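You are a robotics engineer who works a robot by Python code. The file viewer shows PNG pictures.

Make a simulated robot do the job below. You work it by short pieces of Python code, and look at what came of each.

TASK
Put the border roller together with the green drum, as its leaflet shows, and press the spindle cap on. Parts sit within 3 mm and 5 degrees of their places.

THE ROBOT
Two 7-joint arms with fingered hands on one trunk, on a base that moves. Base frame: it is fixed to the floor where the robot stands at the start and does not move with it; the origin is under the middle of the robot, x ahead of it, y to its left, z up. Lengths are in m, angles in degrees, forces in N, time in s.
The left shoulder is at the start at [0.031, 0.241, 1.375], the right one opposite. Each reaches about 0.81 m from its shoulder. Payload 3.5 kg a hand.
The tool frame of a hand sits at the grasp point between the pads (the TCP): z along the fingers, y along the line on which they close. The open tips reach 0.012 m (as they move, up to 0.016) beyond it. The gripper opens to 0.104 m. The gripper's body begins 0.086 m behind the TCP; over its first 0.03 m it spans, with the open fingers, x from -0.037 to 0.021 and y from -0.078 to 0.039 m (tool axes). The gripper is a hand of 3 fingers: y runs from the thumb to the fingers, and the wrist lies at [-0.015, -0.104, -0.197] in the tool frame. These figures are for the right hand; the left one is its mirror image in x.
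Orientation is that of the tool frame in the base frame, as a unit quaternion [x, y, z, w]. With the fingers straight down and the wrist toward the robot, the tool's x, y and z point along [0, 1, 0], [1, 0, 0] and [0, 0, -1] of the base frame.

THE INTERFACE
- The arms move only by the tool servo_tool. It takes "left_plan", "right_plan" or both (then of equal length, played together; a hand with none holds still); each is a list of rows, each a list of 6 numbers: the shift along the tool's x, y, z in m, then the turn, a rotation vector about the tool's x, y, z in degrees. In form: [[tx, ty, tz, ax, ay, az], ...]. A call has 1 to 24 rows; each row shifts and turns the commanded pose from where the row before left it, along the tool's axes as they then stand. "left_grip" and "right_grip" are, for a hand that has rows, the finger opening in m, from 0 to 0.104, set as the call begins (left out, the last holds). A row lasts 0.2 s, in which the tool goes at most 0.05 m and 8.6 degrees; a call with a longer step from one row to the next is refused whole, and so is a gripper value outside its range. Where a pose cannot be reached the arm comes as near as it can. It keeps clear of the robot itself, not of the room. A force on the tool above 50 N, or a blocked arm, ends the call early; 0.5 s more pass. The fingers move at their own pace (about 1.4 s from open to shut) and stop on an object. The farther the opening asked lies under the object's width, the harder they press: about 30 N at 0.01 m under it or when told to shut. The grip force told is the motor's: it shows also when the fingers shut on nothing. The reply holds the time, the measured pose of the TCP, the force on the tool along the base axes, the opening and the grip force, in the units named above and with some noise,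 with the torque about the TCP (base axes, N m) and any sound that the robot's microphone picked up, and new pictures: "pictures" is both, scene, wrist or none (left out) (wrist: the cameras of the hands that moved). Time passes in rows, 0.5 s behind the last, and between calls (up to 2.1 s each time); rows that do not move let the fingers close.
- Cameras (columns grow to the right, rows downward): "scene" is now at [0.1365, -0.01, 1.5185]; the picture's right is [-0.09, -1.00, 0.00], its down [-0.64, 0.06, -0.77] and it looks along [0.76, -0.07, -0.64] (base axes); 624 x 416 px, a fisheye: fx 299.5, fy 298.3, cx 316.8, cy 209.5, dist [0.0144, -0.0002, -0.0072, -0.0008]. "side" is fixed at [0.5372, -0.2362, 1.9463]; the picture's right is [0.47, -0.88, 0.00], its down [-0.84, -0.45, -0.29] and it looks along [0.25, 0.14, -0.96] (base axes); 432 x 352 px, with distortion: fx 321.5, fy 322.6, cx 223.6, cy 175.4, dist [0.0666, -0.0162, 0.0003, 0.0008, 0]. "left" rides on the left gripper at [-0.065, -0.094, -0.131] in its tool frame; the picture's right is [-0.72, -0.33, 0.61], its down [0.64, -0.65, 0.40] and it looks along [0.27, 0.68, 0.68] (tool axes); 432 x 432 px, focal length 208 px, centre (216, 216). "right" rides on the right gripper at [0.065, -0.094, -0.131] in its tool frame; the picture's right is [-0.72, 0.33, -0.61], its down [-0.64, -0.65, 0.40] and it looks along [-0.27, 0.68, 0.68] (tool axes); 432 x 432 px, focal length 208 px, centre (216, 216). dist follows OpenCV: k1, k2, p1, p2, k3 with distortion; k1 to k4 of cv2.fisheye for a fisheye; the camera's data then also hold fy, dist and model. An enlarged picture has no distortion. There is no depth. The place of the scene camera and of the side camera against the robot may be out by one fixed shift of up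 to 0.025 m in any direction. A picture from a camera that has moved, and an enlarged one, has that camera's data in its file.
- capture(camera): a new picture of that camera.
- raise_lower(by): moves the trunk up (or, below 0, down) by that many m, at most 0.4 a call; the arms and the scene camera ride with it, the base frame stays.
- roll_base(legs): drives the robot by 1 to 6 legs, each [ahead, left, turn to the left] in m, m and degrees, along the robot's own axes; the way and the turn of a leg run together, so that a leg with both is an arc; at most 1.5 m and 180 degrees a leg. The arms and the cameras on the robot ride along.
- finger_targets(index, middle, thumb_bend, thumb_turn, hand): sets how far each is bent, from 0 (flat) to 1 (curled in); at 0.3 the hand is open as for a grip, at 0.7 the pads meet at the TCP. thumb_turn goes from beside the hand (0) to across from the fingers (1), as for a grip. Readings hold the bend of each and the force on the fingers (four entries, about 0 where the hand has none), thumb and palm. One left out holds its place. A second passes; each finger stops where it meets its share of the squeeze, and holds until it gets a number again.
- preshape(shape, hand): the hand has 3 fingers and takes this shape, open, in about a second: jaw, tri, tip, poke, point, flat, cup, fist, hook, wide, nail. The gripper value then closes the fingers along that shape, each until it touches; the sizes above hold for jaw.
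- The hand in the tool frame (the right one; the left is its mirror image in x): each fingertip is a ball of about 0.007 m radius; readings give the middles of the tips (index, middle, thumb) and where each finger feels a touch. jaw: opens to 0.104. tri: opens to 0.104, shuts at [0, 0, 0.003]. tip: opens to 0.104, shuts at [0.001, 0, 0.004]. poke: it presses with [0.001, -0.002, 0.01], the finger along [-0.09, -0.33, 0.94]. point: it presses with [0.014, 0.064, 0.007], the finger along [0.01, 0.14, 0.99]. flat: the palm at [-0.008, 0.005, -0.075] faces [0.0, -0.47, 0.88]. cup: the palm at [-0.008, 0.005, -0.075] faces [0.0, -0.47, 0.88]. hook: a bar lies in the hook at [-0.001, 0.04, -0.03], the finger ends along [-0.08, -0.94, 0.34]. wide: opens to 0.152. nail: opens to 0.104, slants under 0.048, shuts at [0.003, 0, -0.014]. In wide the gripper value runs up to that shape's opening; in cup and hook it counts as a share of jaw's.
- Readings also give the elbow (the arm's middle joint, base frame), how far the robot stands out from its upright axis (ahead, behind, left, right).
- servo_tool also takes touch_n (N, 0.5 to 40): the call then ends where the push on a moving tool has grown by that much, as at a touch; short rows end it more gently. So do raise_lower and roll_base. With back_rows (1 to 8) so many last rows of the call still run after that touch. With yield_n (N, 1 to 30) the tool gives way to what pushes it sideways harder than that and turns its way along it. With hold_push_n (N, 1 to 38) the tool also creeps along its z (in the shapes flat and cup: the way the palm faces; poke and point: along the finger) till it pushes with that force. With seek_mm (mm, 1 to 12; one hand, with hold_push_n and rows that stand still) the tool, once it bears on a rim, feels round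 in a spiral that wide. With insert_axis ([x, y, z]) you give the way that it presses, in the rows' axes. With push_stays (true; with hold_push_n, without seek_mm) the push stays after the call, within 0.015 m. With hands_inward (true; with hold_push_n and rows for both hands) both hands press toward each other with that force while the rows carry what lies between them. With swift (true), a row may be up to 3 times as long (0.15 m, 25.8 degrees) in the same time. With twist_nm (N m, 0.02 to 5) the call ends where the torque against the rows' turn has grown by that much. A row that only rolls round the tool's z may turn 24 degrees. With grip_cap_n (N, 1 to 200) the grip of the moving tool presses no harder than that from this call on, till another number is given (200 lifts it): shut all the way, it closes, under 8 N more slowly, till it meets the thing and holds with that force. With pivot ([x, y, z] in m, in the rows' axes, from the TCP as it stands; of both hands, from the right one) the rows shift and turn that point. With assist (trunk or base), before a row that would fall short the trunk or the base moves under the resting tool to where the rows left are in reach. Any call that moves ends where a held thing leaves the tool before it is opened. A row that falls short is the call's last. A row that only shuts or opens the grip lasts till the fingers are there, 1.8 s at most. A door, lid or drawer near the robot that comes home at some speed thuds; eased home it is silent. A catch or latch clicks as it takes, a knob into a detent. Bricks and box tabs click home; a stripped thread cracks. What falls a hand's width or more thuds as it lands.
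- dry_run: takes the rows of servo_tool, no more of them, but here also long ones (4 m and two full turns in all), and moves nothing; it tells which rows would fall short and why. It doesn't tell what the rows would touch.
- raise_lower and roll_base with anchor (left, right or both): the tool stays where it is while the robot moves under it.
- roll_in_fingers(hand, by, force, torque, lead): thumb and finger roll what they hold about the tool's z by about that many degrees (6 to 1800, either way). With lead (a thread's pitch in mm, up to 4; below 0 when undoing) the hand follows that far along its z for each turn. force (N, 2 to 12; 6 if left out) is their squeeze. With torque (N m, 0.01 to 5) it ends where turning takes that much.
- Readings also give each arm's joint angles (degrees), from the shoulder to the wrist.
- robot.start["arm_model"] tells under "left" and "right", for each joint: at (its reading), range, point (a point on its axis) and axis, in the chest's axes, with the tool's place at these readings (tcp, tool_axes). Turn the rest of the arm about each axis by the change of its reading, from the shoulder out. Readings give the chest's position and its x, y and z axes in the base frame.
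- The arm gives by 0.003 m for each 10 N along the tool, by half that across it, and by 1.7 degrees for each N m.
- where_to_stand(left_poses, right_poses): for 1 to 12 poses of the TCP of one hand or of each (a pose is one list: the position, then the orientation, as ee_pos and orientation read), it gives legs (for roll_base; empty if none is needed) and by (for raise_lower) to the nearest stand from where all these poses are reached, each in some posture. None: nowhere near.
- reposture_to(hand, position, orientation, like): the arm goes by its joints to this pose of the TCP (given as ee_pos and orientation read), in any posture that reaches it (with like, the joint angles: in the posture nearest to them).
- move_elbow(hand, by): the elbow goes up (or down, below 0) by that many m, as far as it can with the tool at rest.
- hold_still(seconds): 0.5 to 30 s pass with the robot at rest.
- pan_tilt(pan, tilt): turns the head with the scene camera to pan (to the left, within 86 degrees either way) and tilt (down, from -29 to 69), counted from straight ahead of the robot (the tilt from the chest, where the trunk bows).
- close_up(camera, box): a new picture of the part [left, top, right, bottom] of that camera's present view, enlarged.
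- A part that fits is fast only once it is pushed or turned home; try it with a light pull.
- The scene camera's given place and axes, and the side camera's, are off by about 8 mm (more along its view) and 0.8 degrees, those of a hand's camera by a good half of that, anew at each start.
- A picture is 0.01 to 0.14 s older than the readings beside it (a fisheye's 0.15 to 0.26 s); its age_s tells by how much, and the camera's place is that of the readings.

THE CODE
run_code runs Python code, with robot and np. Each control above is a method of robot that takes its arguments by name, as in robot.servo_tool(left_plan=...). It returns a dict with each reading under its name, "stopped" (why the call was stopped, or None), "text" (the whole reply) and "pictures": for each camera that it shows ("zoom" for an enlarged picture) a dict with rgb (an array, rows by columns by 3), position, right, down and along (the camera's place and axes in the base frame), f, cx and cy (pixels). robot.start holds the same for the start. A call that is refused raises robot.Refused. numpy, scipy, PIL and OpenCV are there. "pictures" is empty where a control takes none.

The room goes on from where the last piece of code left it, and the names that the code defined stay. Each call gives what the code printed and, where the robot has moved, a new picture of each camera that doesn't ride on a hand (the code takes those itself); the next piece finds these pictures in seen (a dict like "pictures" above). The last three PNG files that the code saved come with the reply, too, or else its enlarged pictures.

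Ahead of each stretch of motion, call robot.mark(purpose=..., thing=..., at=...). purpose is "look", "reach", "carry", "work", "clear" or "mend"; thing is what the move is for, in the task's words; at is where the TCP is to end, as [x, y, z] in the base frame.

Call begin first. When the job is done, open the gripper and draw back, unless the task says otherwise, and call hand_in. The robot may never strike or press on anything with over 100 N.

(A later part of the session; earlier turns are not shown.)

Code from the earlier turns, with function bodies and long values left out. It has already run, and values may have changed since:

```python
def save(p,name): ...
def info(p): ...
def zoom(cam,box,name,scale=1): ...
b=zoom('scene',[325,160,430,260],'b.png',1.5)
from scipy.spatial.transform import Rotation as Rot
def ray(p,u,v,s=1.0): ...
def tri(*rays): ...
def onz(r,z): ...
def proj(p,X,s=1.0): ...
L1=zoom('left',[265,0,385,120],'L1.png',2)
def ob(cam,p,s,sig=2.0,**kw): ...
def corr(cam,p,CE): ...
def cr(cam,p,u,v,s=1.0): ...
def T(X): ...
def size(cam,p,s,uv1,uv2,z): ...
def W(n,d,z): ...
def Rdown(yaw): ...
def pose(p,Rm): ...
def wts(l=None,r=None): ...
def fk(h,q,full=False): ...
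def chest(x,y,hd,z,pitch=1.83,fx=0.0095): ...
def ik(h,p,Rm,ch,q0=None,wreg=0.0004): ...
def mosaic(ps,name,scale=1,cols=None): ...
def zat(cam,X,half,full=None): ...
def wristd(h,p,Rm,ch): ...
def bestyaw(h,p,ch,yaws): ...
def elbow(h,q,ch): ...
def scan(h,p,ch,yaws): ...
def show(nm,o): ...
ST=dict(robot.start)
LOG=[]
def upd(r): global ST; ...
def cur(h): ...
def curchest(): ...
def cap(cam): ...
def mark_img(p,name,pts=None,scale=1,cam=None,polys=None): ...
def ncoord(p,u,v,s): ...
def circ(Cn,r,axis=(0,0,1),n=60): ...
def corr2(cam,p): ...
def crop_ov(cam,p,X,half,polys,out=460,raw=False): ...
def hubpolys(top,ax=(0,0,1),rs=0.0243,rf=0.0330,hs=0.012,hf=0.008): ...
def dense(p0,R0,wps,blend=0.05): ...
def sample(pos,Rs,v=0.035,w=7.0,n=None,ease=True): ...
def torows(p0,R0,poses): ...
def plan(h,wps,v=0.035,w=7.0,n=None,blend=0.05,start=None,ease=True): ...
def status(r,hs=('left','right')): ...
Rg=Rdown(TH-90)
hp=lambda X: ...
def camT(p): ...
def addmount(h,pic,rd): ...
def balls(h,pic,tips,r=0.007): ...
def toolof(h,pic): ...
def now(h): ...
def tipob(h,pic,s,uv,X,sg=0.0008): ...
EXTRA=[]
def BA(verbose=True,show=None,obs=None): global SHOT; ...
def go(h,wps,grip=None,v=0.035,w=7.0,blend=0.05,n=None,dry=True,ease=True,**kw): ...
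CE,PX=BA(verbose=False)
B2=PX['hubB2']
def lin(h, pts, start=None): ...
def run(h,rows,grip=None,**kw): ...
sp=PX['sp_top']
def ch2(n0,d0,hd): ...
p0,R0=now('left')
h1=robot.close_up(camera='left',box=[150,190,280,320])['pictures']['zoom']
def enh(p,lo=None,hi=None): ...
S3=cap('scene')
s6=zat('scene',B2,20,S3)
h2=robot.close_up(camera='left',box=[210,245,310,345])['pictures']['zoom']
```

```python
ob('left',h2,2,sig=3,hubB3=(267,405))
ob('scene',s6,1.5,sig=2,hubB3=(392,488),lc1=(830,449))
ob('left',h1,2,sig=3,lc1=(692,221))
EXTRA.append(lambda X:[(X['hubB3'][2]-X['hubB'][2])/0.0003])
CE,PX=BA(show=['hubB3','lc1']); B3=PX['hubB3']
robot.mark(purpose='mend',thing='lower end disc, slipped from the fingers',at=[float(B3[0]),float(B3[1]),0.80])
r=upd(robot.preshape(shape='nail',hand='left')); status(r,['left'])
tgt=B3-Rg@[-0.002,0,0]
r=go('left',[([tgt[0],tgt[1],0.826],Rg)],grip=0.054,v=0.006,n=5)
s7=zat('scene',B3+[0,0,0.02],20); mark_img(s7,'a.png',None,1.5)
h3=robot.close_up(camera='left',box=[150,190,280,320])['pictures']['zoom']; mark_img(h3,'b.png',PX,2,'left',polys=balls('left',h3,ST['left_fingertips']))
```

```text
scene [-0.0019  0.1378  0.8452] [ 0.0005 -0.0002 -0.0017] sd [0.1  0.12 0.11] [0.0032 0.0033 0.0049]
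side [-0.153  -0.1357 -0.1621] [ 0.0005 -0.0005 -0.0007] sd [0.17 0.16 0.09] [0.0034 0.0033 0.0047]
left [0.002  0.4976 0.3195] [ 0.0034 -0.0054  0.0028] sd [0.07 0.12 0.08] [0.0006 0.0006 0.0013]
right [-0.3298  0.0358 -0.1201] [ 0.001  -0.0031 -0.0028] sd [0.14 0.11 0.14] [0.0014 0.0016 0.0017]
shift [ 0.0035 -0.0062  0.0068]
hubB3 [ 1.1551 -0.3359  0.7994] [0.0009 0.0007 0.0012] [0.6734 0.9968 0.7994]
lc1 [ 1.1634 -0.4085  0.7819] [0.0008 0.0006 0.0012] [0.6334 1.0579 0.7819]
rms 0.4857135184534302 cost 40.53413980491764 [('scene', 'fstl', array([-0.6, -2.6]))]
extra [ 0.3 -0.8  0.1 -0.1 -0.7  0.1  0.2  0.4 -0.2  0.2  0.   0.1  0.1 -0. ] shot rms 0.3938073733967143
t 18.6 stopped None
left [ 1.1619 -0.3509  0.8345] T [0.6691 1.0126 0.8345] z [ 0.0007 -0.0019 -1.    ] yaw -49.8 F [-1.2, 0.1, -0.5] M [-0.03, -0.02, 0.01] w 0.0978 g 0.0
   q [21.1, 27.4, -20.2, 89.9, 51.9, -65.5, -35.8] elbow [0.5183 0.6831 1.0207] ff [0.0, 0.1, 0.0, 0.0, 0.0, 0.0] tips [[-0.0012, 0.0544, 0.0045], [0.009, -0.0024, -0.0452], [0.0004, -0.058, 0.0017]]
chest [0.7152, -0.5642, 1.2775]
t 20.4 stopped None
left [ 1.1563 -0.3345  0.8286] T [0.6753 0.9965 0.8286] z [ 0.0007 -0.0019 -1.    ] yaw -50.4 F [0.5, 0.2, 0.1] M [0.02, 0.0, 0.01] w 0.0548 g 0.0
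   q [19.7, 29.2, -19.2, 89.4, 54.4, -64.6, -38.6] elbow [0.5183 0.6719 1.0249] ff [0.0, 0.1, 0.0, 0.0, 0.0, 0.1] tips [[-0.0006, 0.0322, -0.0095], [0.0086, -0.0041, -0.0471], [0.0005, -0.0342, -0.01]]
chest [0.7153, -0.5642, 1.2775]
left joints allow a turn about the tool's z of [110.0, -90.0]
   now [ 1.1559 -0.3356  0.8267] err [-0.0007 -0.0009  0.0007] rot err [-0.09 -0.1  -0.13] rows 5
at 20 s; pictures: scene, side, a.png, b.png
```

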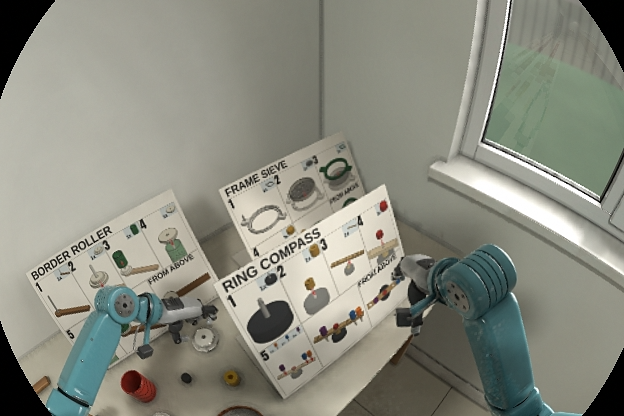

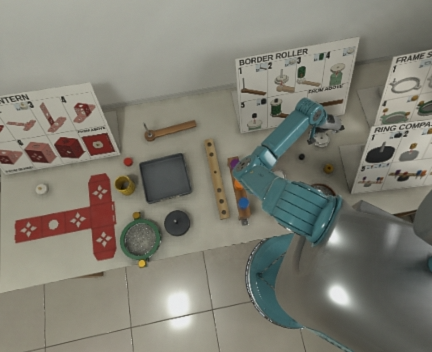

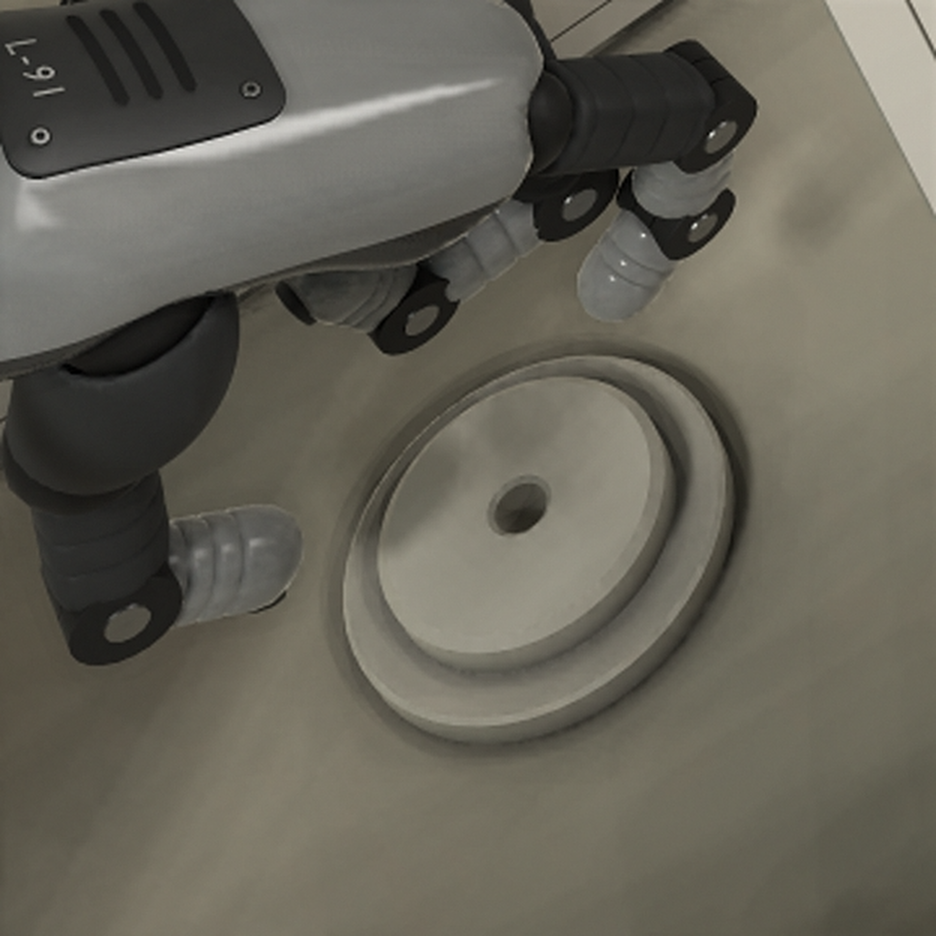

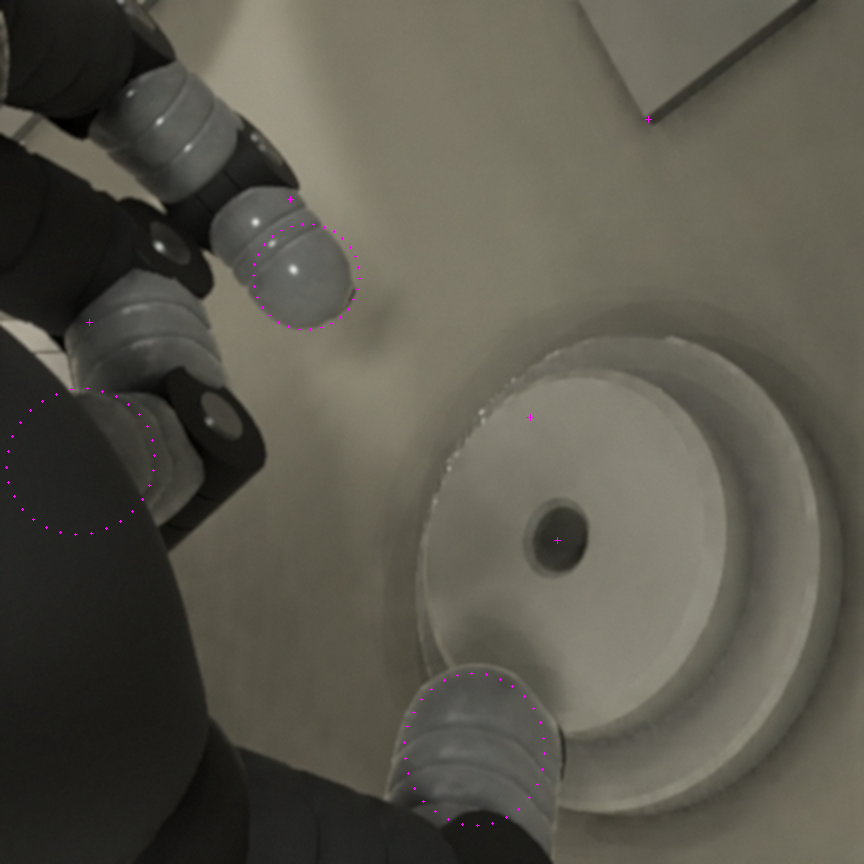

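```python
ob('left',h3,2,sig=3,hubB3=(557,537),lc1=(650,122))
ob('scene',s7,1.5,sig=2,hubB3=(519,504))
CE,PX=BA(verbose=False); B3=PX['hubB3']; print(B3)
tgt=B3-Rg@[0.0,-0.0005,0]
rows=lin('left',[([tgt[0],tgt[1],0.802],None,5),([tgt[0],tgt[1],0.793],None,3),([tgt[0],tgt[1],0.783],None,10)])
r=run('left',rows,touch_n=3)
s8=zat('scene',B3+[0,0,0.0],20); mark_img(s8,'a.png',None,1.5)
h4=robot.close_up(camera='left',box=[150,190,280,320])['pictures']['zoom']; mark_img(h4,'b.png',PX,2,'left',polys=balls('left',h4,ST['left_fingertips']))
```

```text
[ 1.1553 -0.3361  0.7994]
t 24.3 stopped stopped in row 17 (left hand): the force on the tool changed by as much as was asked; the commanded pose now lies on the row's line, as far along as the tool got
left [ 1.1556 -0.3369  0.7878] T [0.6732 0.9979 0.7878] z [ 0.0007 -0.0019 -1.    ] yaw -50.4 F [0.3, 0.0, 0.2] M [-0.01, -0.04, 0.01] w 0.0541 g 0.0
   q [19.4, 26.9, -20.5, 81.8, 54.9, -59.3, -44.1] elbow [0.5112 0.6802 1.0174] ff [0.5, 0.1, 0.0, 0.0, 0.1, 0.0] tips [[-0.0001, 0.0344, -0.0087], [0.0086, -0.0041, -0.0471], [-0.0001, -0.0349, -0.0107]]
chest [0.7152, -0.5642, 1.2775]
left_touch [[-0.0035, 0.0329, -0.0004], None, None]
left joints allow a turn about the tool's z of [80.0, -80.0]
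stopped in row 17 (left hand) the force on the tool changed by as much as was asked; the commanded pose now lies on the row's line, as far along as the tool got
   now [ 1.156  -0.3365  0.7868] [ 0.0021 -0.0013 -1.    ]
at 24 s; pictures: scene, side, a.png, b.png
```

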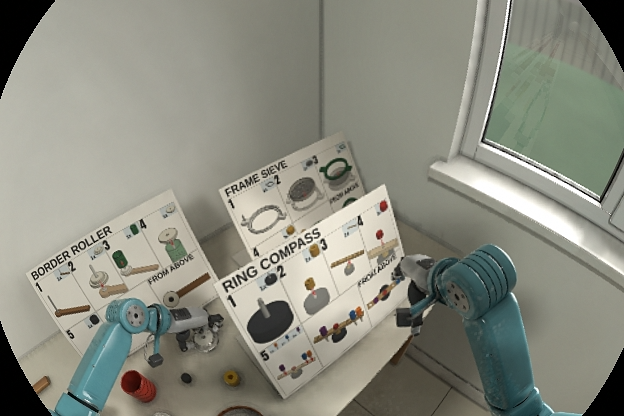

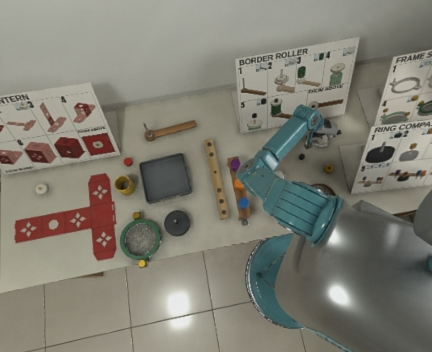

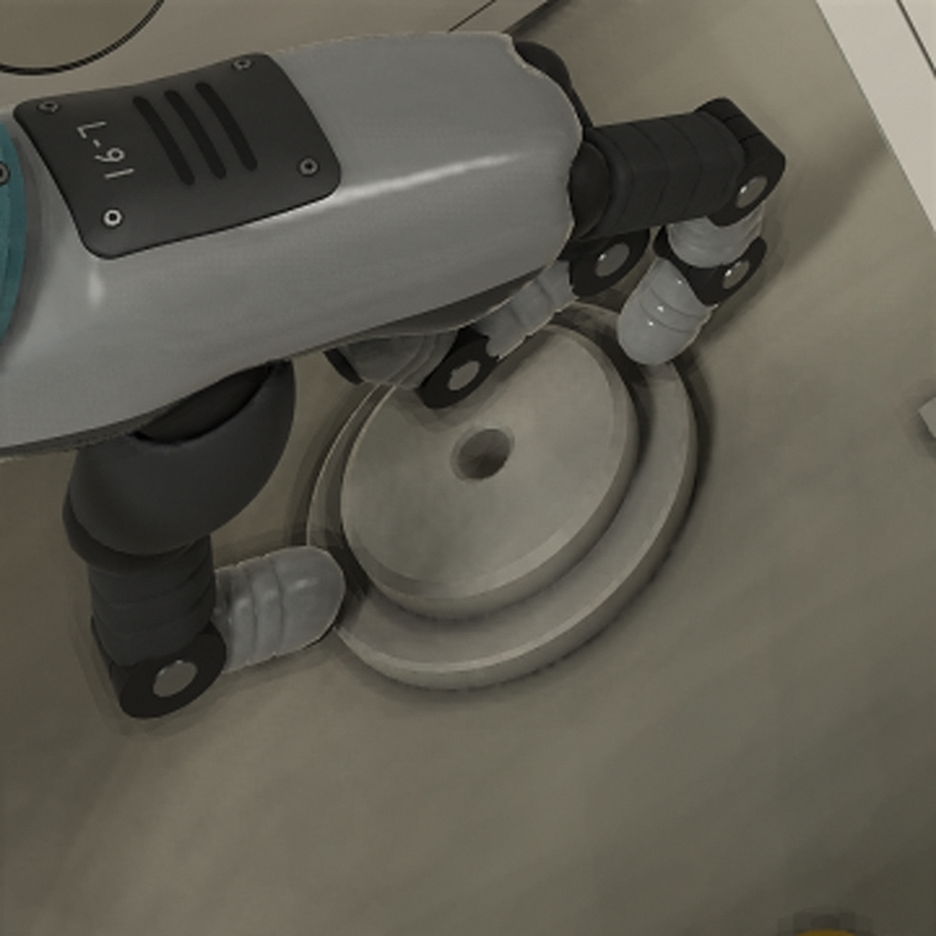

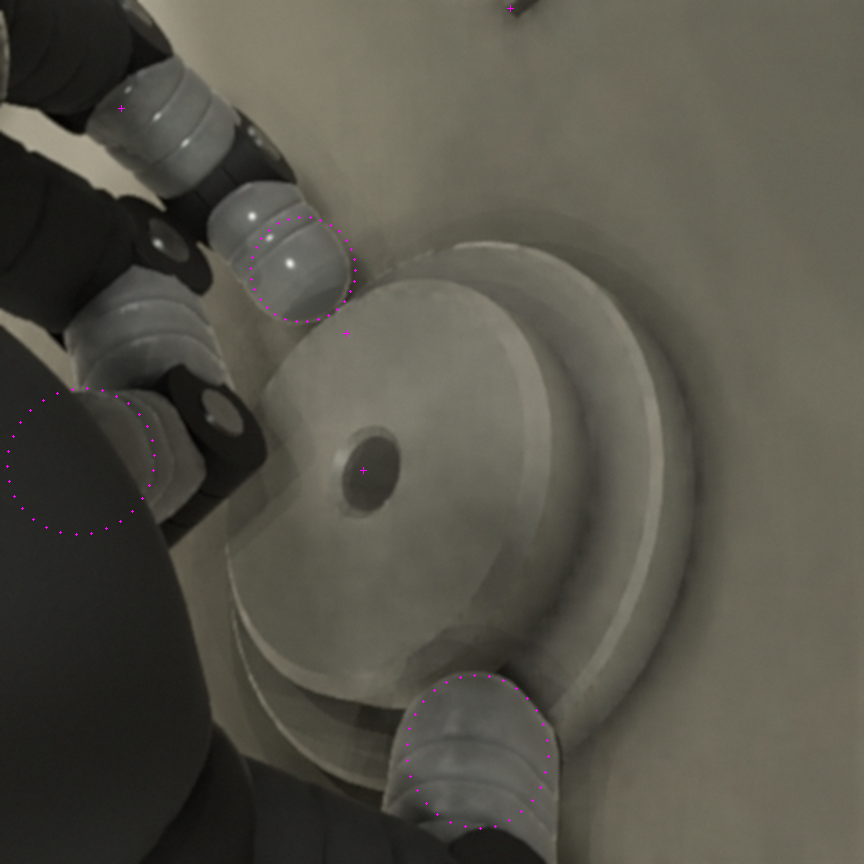

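```python
r=run('left',[[0,0,0,-0.6,0,0],[0,0,0,-0.6,0,0]]+[[0]*6]*5,grip=0.050,hold_push_n=4)
print(r['text'][:200])
s8=zat('scene',B3+[0,0,0.0],20); mark_img(s8,'a.png',None,1.5)
h4=robot.close_up(camera='left',box=[150,190,280,320])['pictures']['zoom']; mark_img(h4,'b.png',PX,2,'left',polys=balls('left',h4,ST['left_fingertips']))
```

```text
t 26.3 stopped None
left [ 1.1548 -0.3378  0.7857] T [0.672  0.998  0.7857] z [ 0.0162 -0.0154 -0.9997] yaw -50.2 F [0.0, 0.1, 3.7] M [0.08, 0.03, 0.02] w 0.0517 g 6.7
   q [18.9, 26.8, -20.0, 81.4, 55.9, -58.1, -45.5] elbow [0.5104 0.6761 1.0174] ff [3.5, 0.1, 0.0, 0.0, 7.6, 0.0] tips [[-0.0014, 0.0298, -0.0116], [0.0094, -0.0024, -0.0584], [0.0, -0.0299, -0.0122]]
chest [0.715, -0.5644, 1.2775]
left_mean force [-0.26, -0.23, 3.43]
left_touch [[-0.0011, 0.0243, -0.011], None, [0.0011, -0.0252, -0.0076]]
right_mean force [0.12, -0.09, 0.02]
left joints allow a turn about the tool's z of [80.0, -70.0]
   now [ 1.1575 -0.3363  0.7844] [ 0.0135 -0.013  -0.9998]
t: 26.3
left_ee_pos: [1.1548, -0.3378, 0.7857]
left_orientation: [0.94, 0.34, 0.005, 0.01]
left_ft_force: [0.0, 0.1, 3.7]
left_mean force: [-0.26, -0.23, 3.43]
left_torque: [0.08, 0.03, 0.02]
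left_wid
at 26 s; pictures: scene, side, a.png, b.png
```

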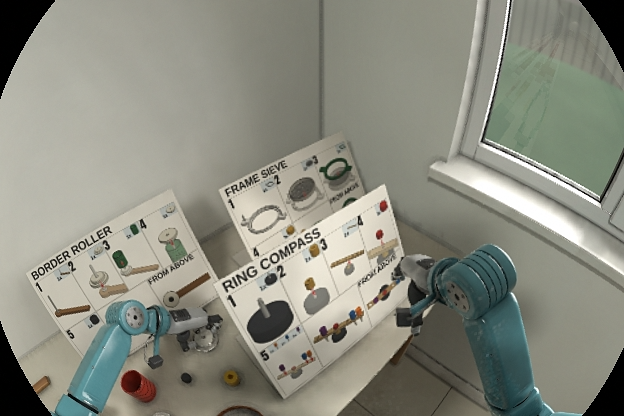

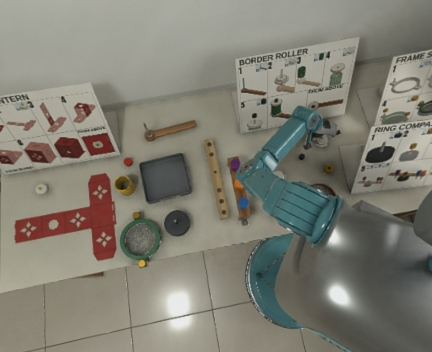

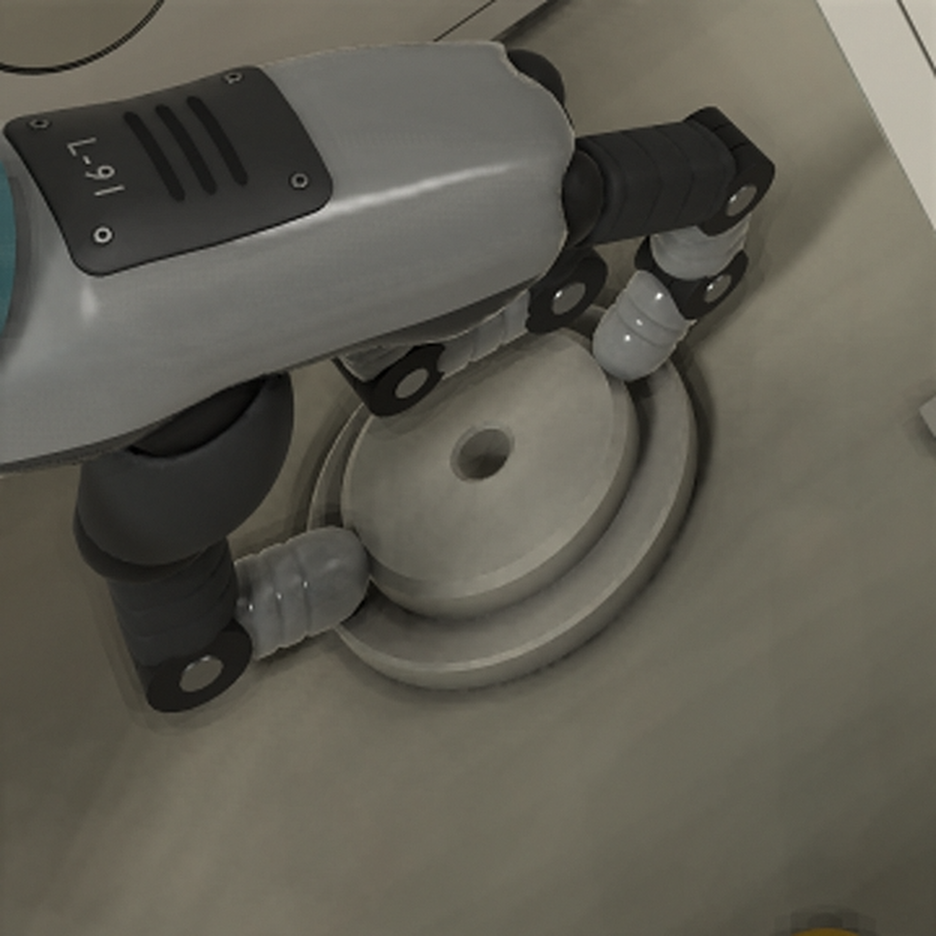

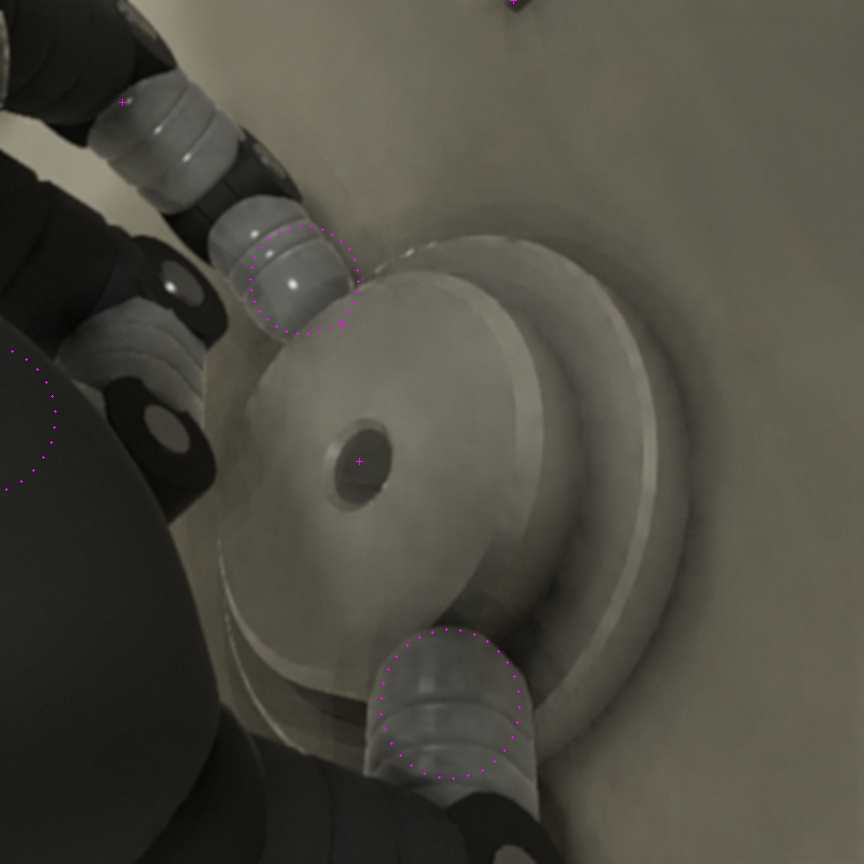

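```python
r=run('left',[[0,0,0,0.5,0,0],[0,0,0,0.6,0,0]]+[[0]*6]*4,hold_push_n=6,grip_cap_n=6)
h5=robot.close_up(camera='left',box=[150,190,280,320])['pictures']['zoom']; mark_img(h5,'b.png',PX,2,'left')
```

```text
t 28.0 stopped None
left [ 1.1562 -0.3381  0.7842] T [0.6729 0.9992 0.7842] z [ 0.0065 -0.0062 -1.    ] yaw -50.4 F [-0.7, 0.7, 6.2] M [0.01, 0.01, 0.01] w 0.0504 g 1.3
   q [19.3, 26.7, -20.5, 81.1, 55.1, -58.5, -44.8] elbow [0.5113 0.6822 1.0184] ff [2.4, 0.1, 0.0, 0.0, 4.8, 0.0] tips [[-0.0014, 0.0313, -0.0125], [0.0093, -0.0037, -0.0497], [0.0007, -0.031, -0.0132]]
chest [0.7142, -0.5644, 1.2771]
left_mean force [0.18, 0.29, 4.85]
left_touch [[-0.0038, 0.0274, -0.0049], None, [0.0032, -0.0256, -0.0056]]
right_mean force [-0.11, 0.03, -0.03]
left joints allow a turn about the tool's z of [70.0, -70.0]
   now [ 1.1569 -0.3361  0.783 ] [ 0.004  -0.0052 -1.    ]
at 28 s; pictures: scene, side, b.png
```

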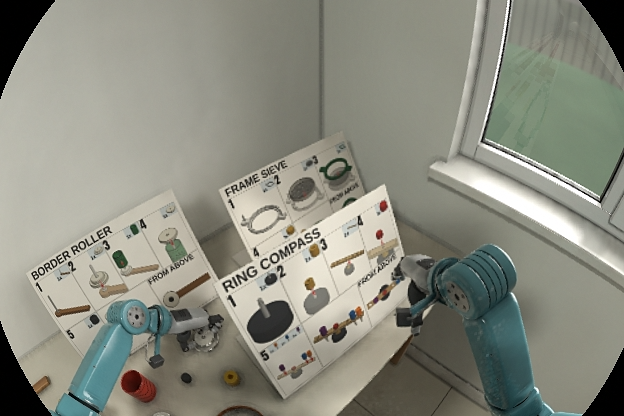

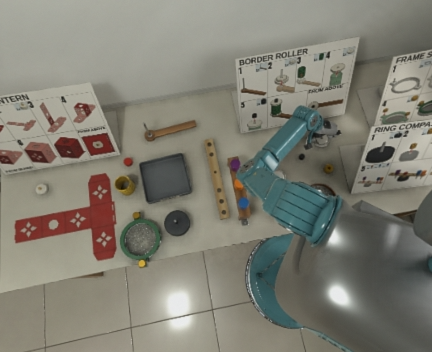

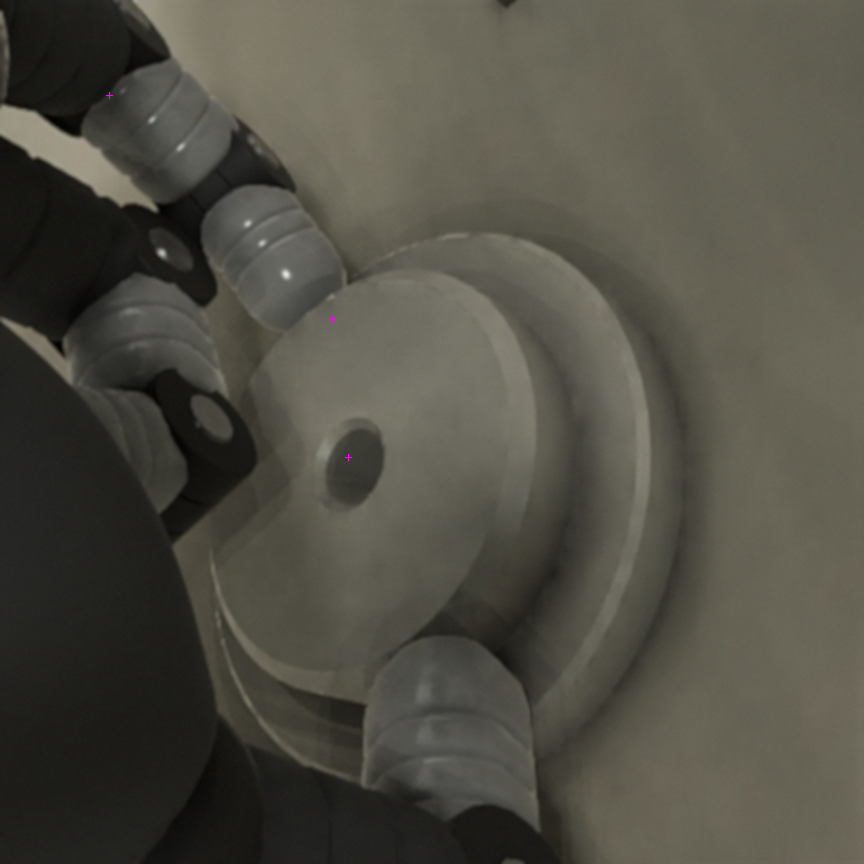

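```python
r=run('left',[[0]*6]*4,grip=0.03,hold_push_n=4,grip_cap_n=6)
h6=robot.close_up(camera='left',box=[150,190,280,320])['pictures']['zoom']
if r['left_gripper_force']>3:
    robot.mark(purpose='carry',thing='lower end disc onto the spindle',at=[float(sp[0]),float(sp[1]),0.82])
    r=run('left',[[0,0,-0.001,0,0,0]]*2+[[0,0,-0.002,0,0,0]]*2+[[0,0,-0.003,0,0,0]])
h7=robot.close_up(camera='left',box=[150,190,280,320])['pictures']['zoom']
mosaic([h6,h7],'m.png',1.6)
```

```text
t 29.1 stopped None
left [ 1.1557 -0.3374  0.7839] T [0.673  0.9983 0.7839] z [ 0.0032 -0.0031 -1.    ] yaw -50.2 F [-0.2, 0.6, 4.0] M [0.09, 0.06, -0.02] w 0.05 g 6.1
   q [19.4, 26.6, -20.6, 80.9, 55.0, -58.6, -44.7] elbow [0.5102 0.6785 1.0146] ff [3.1, 0.1, 0.0, 0.0, 5.6, 0.1] tips [[-0.0015, 0.0297, -0.0138], [0.0085, -0.0033, -0.0564], [0.0, -0.0303, -0.0135]]
chest [0.7144, -0.5643, 1.277]
left_mean force [0.0, 0.19, 4.21]
left_touch [[-0.0019, 0.0253, -0.0115], None, [0.0024, -0.025, -0.0083]]
right_mean force [0.18, 0.08, 0.0]
left joints allow a turn about the tool's z of [70.0, -70.0]
   now [ 1.1575 -0.3368  0.7837] [ 0.0027 -0.0039 -1.    ]
t 30.4 stopped None
left [ 1.1559 -0.337   0.7917] T [0.6734 0.9981 0.7917] z [ 0.0032 -0.0031 -1.    ] yaw -50.2 F [0.2, -0.1, -0.1] M [-0.02, -0.02, 0.0] w 0.0436 g 5.6
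   q [19.3, 27.3, -20.3, 82.7, 55.0, -59.6, -43.7] elbow [0.5151 0.6773 1.0199] ff [7.1, 0.0, 0.2, 0.0, 7.2, 0.0] tips [[-0.0012, 0.0302, -0.0146], [0.0094, -0.0029, -0.0572], [-0.002, -0.0287, -0.0151]]
chest [0.7146, -0.5643, 1.277]
left_touch [[-0.0022, 0.0255, -0.0142], None, [-0.0015, -0.0239, -0.0131]]
left joints allow a turn about the tool's z of [80.0, -80.0]
   now [ 1.1555 -0.3357  0.7916] [ 0.004  -0.0039 -1.    ]
at 30 s; pictures: scene, side, m.png
```

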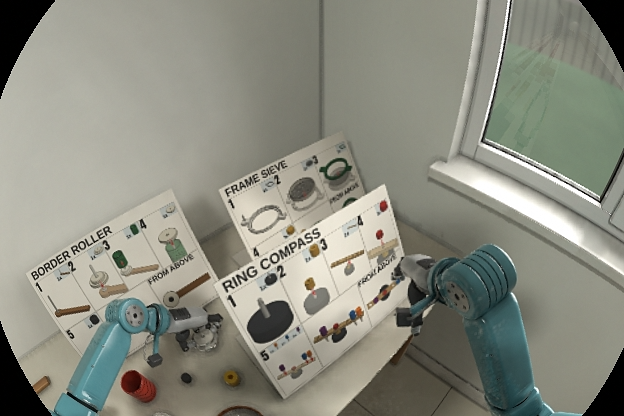

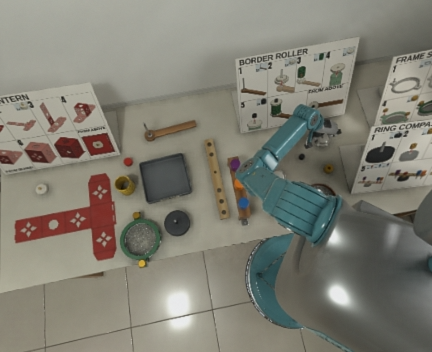

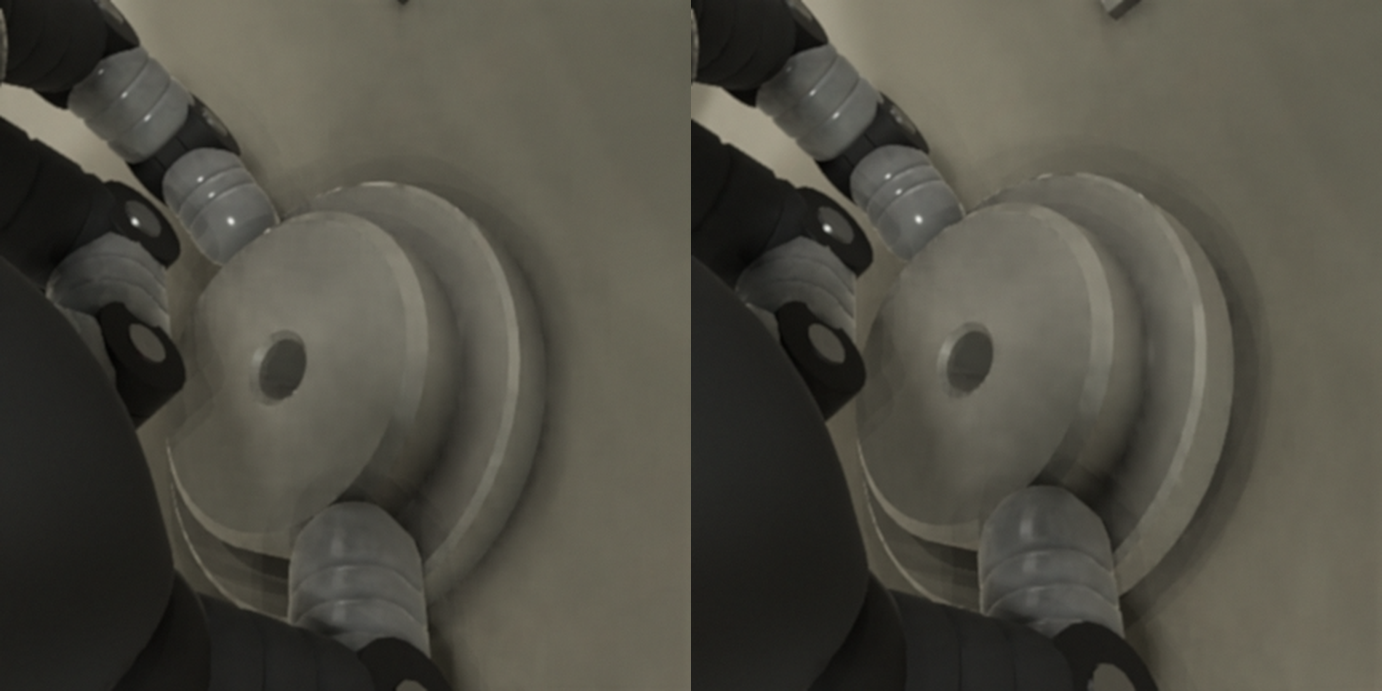

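```python
r=run('left',[[0,0,-0.003,0,0,0],[0,0,-0.004,0,0,0]]+[[0,0,-0.005,0,0,0]]*3)
h8=robot.close_up(camera='left',box=[150,190,280,320])['pictures']['zoom']
mosaic([h7,h8],'m.png',1.6)
def blend(p,q,name,scale=2):
    a_=np.asarray(p['rgb']).astype(float).mean(2); b_=np.asarray(q['rgb']).astype(float).mean(2)
    im=np.stack([a_,b_,b_],2); im=np.clip((im-30)*1.8,0,255)
    mark_img({'rgb':im,'position':p['position']},name,None,scale)
blend(h7,h8,'a.png')
```

```text
t 31.8 stopped None
left [ 1.1554 -0.3367  0.8138] T [0.6732 0.9976 0.8138] z [ 0.0032 -0.0031 -1.    ] yaw -50.2 F [0.1, 1.1, -0.2] M [0.0, 0.01, 0.0] w 0.0436 g 5.9
   q [19.4, 28.6, -19.8, 87.0, 54.7, -62.4, -40.4] elbow [0.5149 0.6711 1.0217] ff [7.2, 0.0, 0.0, 0.0, 7.2, 0.0] tips [[-0.0012, 0.0302, -0.0146], [0.0094, -0.0029, -0.0572], [0.0004, -0.0284, -0.0149]]
chest [0.7146, -0.5643, 1.277]
left_touch [[-0.0021, 0.0253, -0.0136], None, [-0.0007, -0.0246, -0.0146]]
left joints allow a turn about the tool's z of [90.0, -80.0]
   now [ 1.1555 -0.3355  0.8114] [ 0.0034 -0.0033 -1.    ]
at 32 s; pictures: scene, side, m.png, a.png
```

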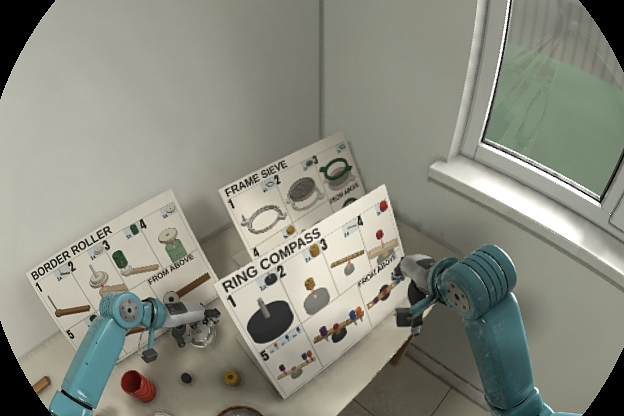

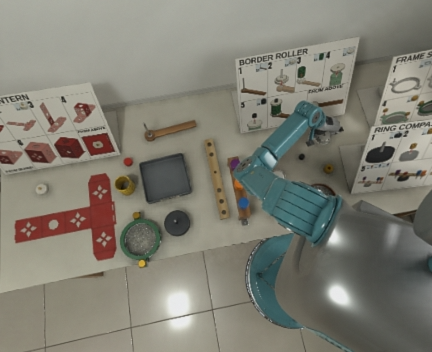

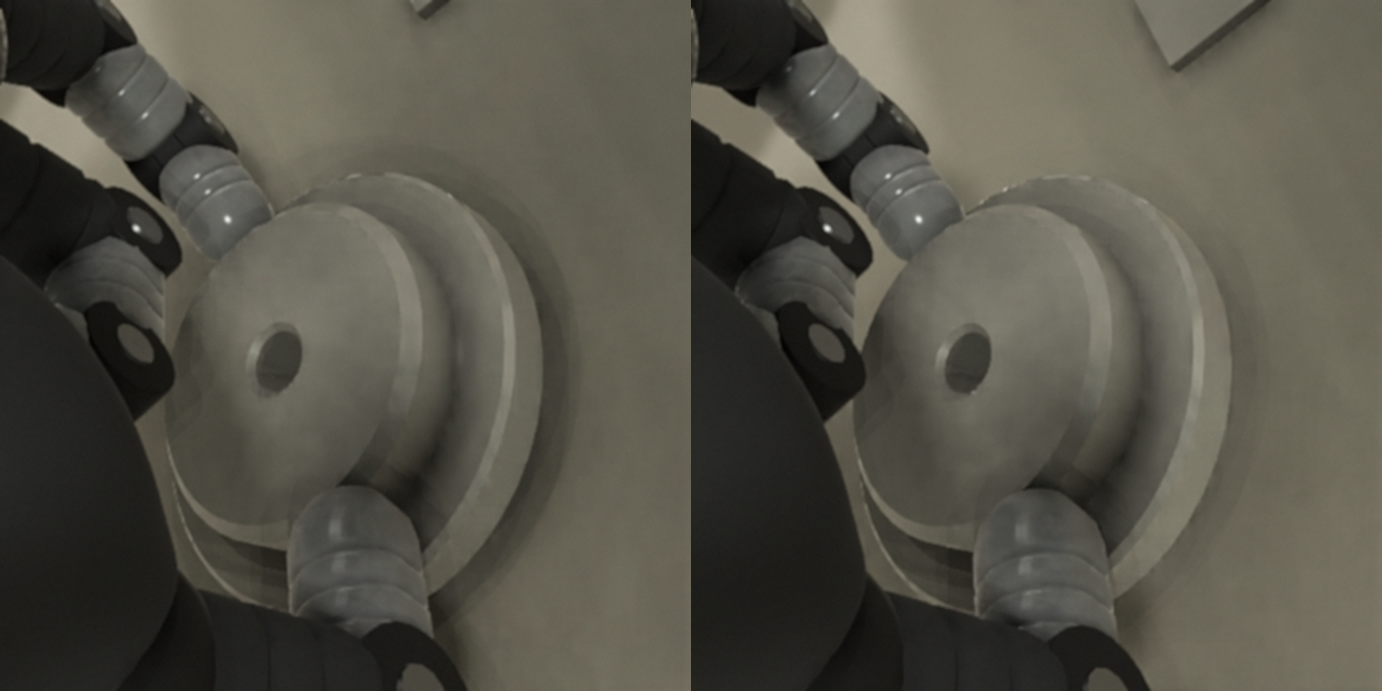

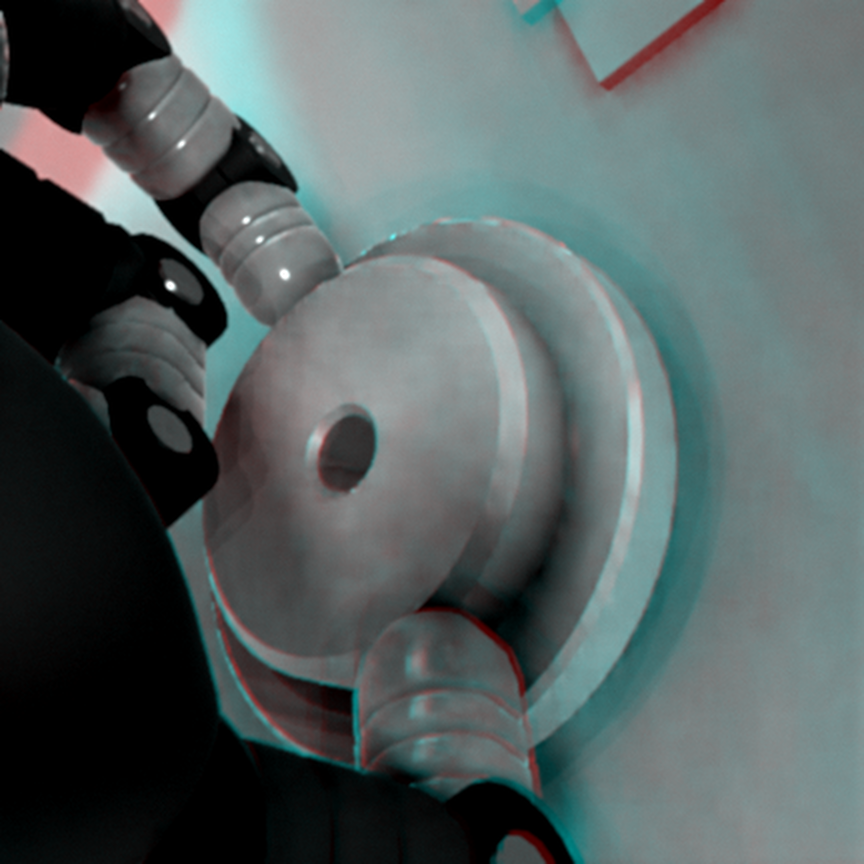

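```python
p0,R0=now('left')
r=go('left',[(p0+[0,0,0.04],Rg),(W(0.685,0.92,0.94),Rdown(-35)),(W(0.71,0.73,0.955),Rdown(5))],v=0.028,w=6,blend=0.05)
h9=robot.close_up(camera='left',box=[150,190,280,320])['pictures']['zoom']
blend(h8,h9,'a.png')
```

```text
t 35.0 stopped None
left [ 1.0129 -0.1091  0.9574] T [0.7091 0.7315 0.9574] z [-0.0014 -0.0015 -1.    ] yaw 4.8 F [0.7, 0.4, -0.1] M [0.0, -0.01, 0.01] w 0.0436 g 6.3
   q [-23.0, 37.6, 36.6, 127.9, 47.8, -76.5, 4.2] elbow [0.4156 0.5106 1.0634] ff [6.9, 0.1, 0.0, 0.0, 6.9, 0.1] tips [[-0.0012, 0.0302, -0.0146], [0.0094, -0.0029, -0.0572], [0.0004, -0.0284, -0.0149]]
chest [0.7146, -0.5653, 1.2774]
left_touch [[-0.0026, 0.0246, -0.0145], None, [-0.0004, -0.0246, -0.0135]]
left joints allow a turn about the tool's z of [200.0, -70.0]
   now [ 1.0133 -0.1085  0.9581] err [ 0.0006 -0.0011  0.0031] rot err [-0.05  0.19 -0.08] rows 14
at 35 s; pictures: scene, side, a.png
```

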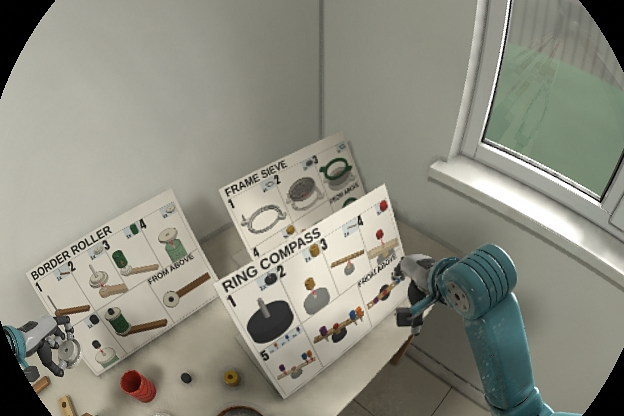

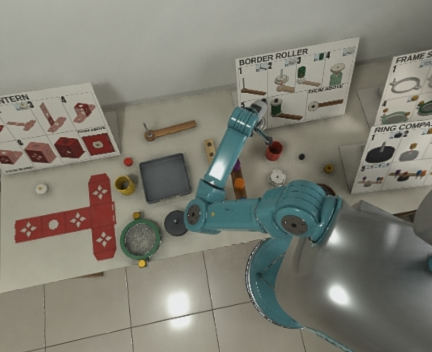

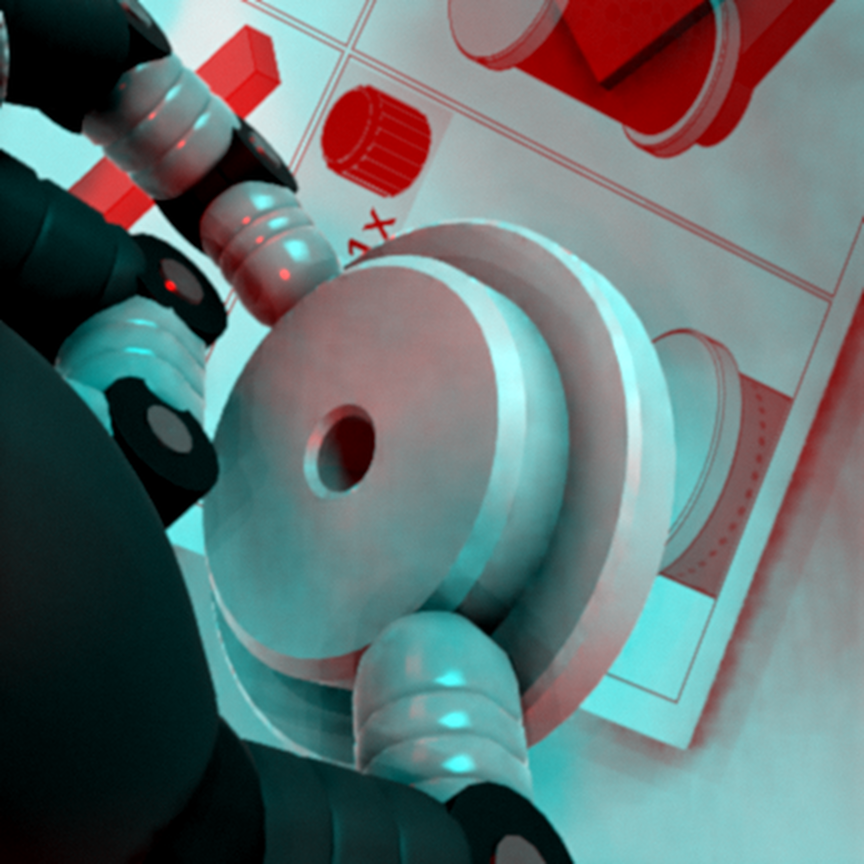

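```python
x0,y0,hd0=ST['robot x, y, heading']; Bt=W(0.17,0.62,0); dlt=Bt[:2]-[x0,y0]
leg=Rot.from_euler('z',-(hd0+5),degrees=True).apply([dlt[0],dlt[1],0])[:2]; print(leg)
r=upd(robot.roll_base(legs=[[float(leg[0]),float(leg[1]),10]])); status(r); print(r['robot x, y, heading'])
r=upd(robot.pan_tilt(pan=32,tilt=48))
Lc=cap('left'); mark_img(Lc,'a.png',PX,2,'left')
S4=cap('scene'); mark_img(S4,'b.png',PX,2,'scene')
```

```text
[-0.1413  0.2087]
t 37.2 stopped None
left [0.7689 0.1338 0.9575] T [0.6768 0.3887 0.9575] z [-0.0028 -0.0004 -1.    ] yaw 15.1 F [-0.2, 1.1, 0.1] M [-0.03, -0.01, 0.0] w 0.0436 g 6.2
   q [-22.9, 37.7, 36.5, 127.9, 47.6, -76.6, 4.3] elbow [0.3508 0.226  1.0608] ff [6.8, 0.0, 0.1, 0.0, 7.0, 0.0] tips [[-0.0012, 0.0302, -0.0146], [0.0094, -0.0029, -0.0572], [0.0004, -0.0284, -0.0149]]
right [ 0.9797 -0.4913  0.9716] T [0.4392 1.0041 0.9716] z [ 0.  0. -1.] yaw 10.6 F [-0.5, -0.1, 0.0] M [0.02, -0.01, 0.0] w 0.1036 g 0.1
   q [14.5, 15.9, -14.9, 131.2, 7.0, -100.9, 21.9] elbow [0.125  0.9612 0.9923] ff [0.0, 0.1, 0.0, 0.0, 0.0, 0.1] tips [[0.0061, 0.0576, 0.0037], [-0.0104, 0.0587, 0.0035], [0.0004, -0.0587, 0.0018]]
chest [0.5535, -0.3674, 1.2776]
left_touch [[-0.0022, 0.0255, -0.0134], None, [-0.0009, -0.024, -0.0141]]
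[0.5269, -0.3738, 10.8]
at 39 s; pictures: scene, side, a.png, b.png
```

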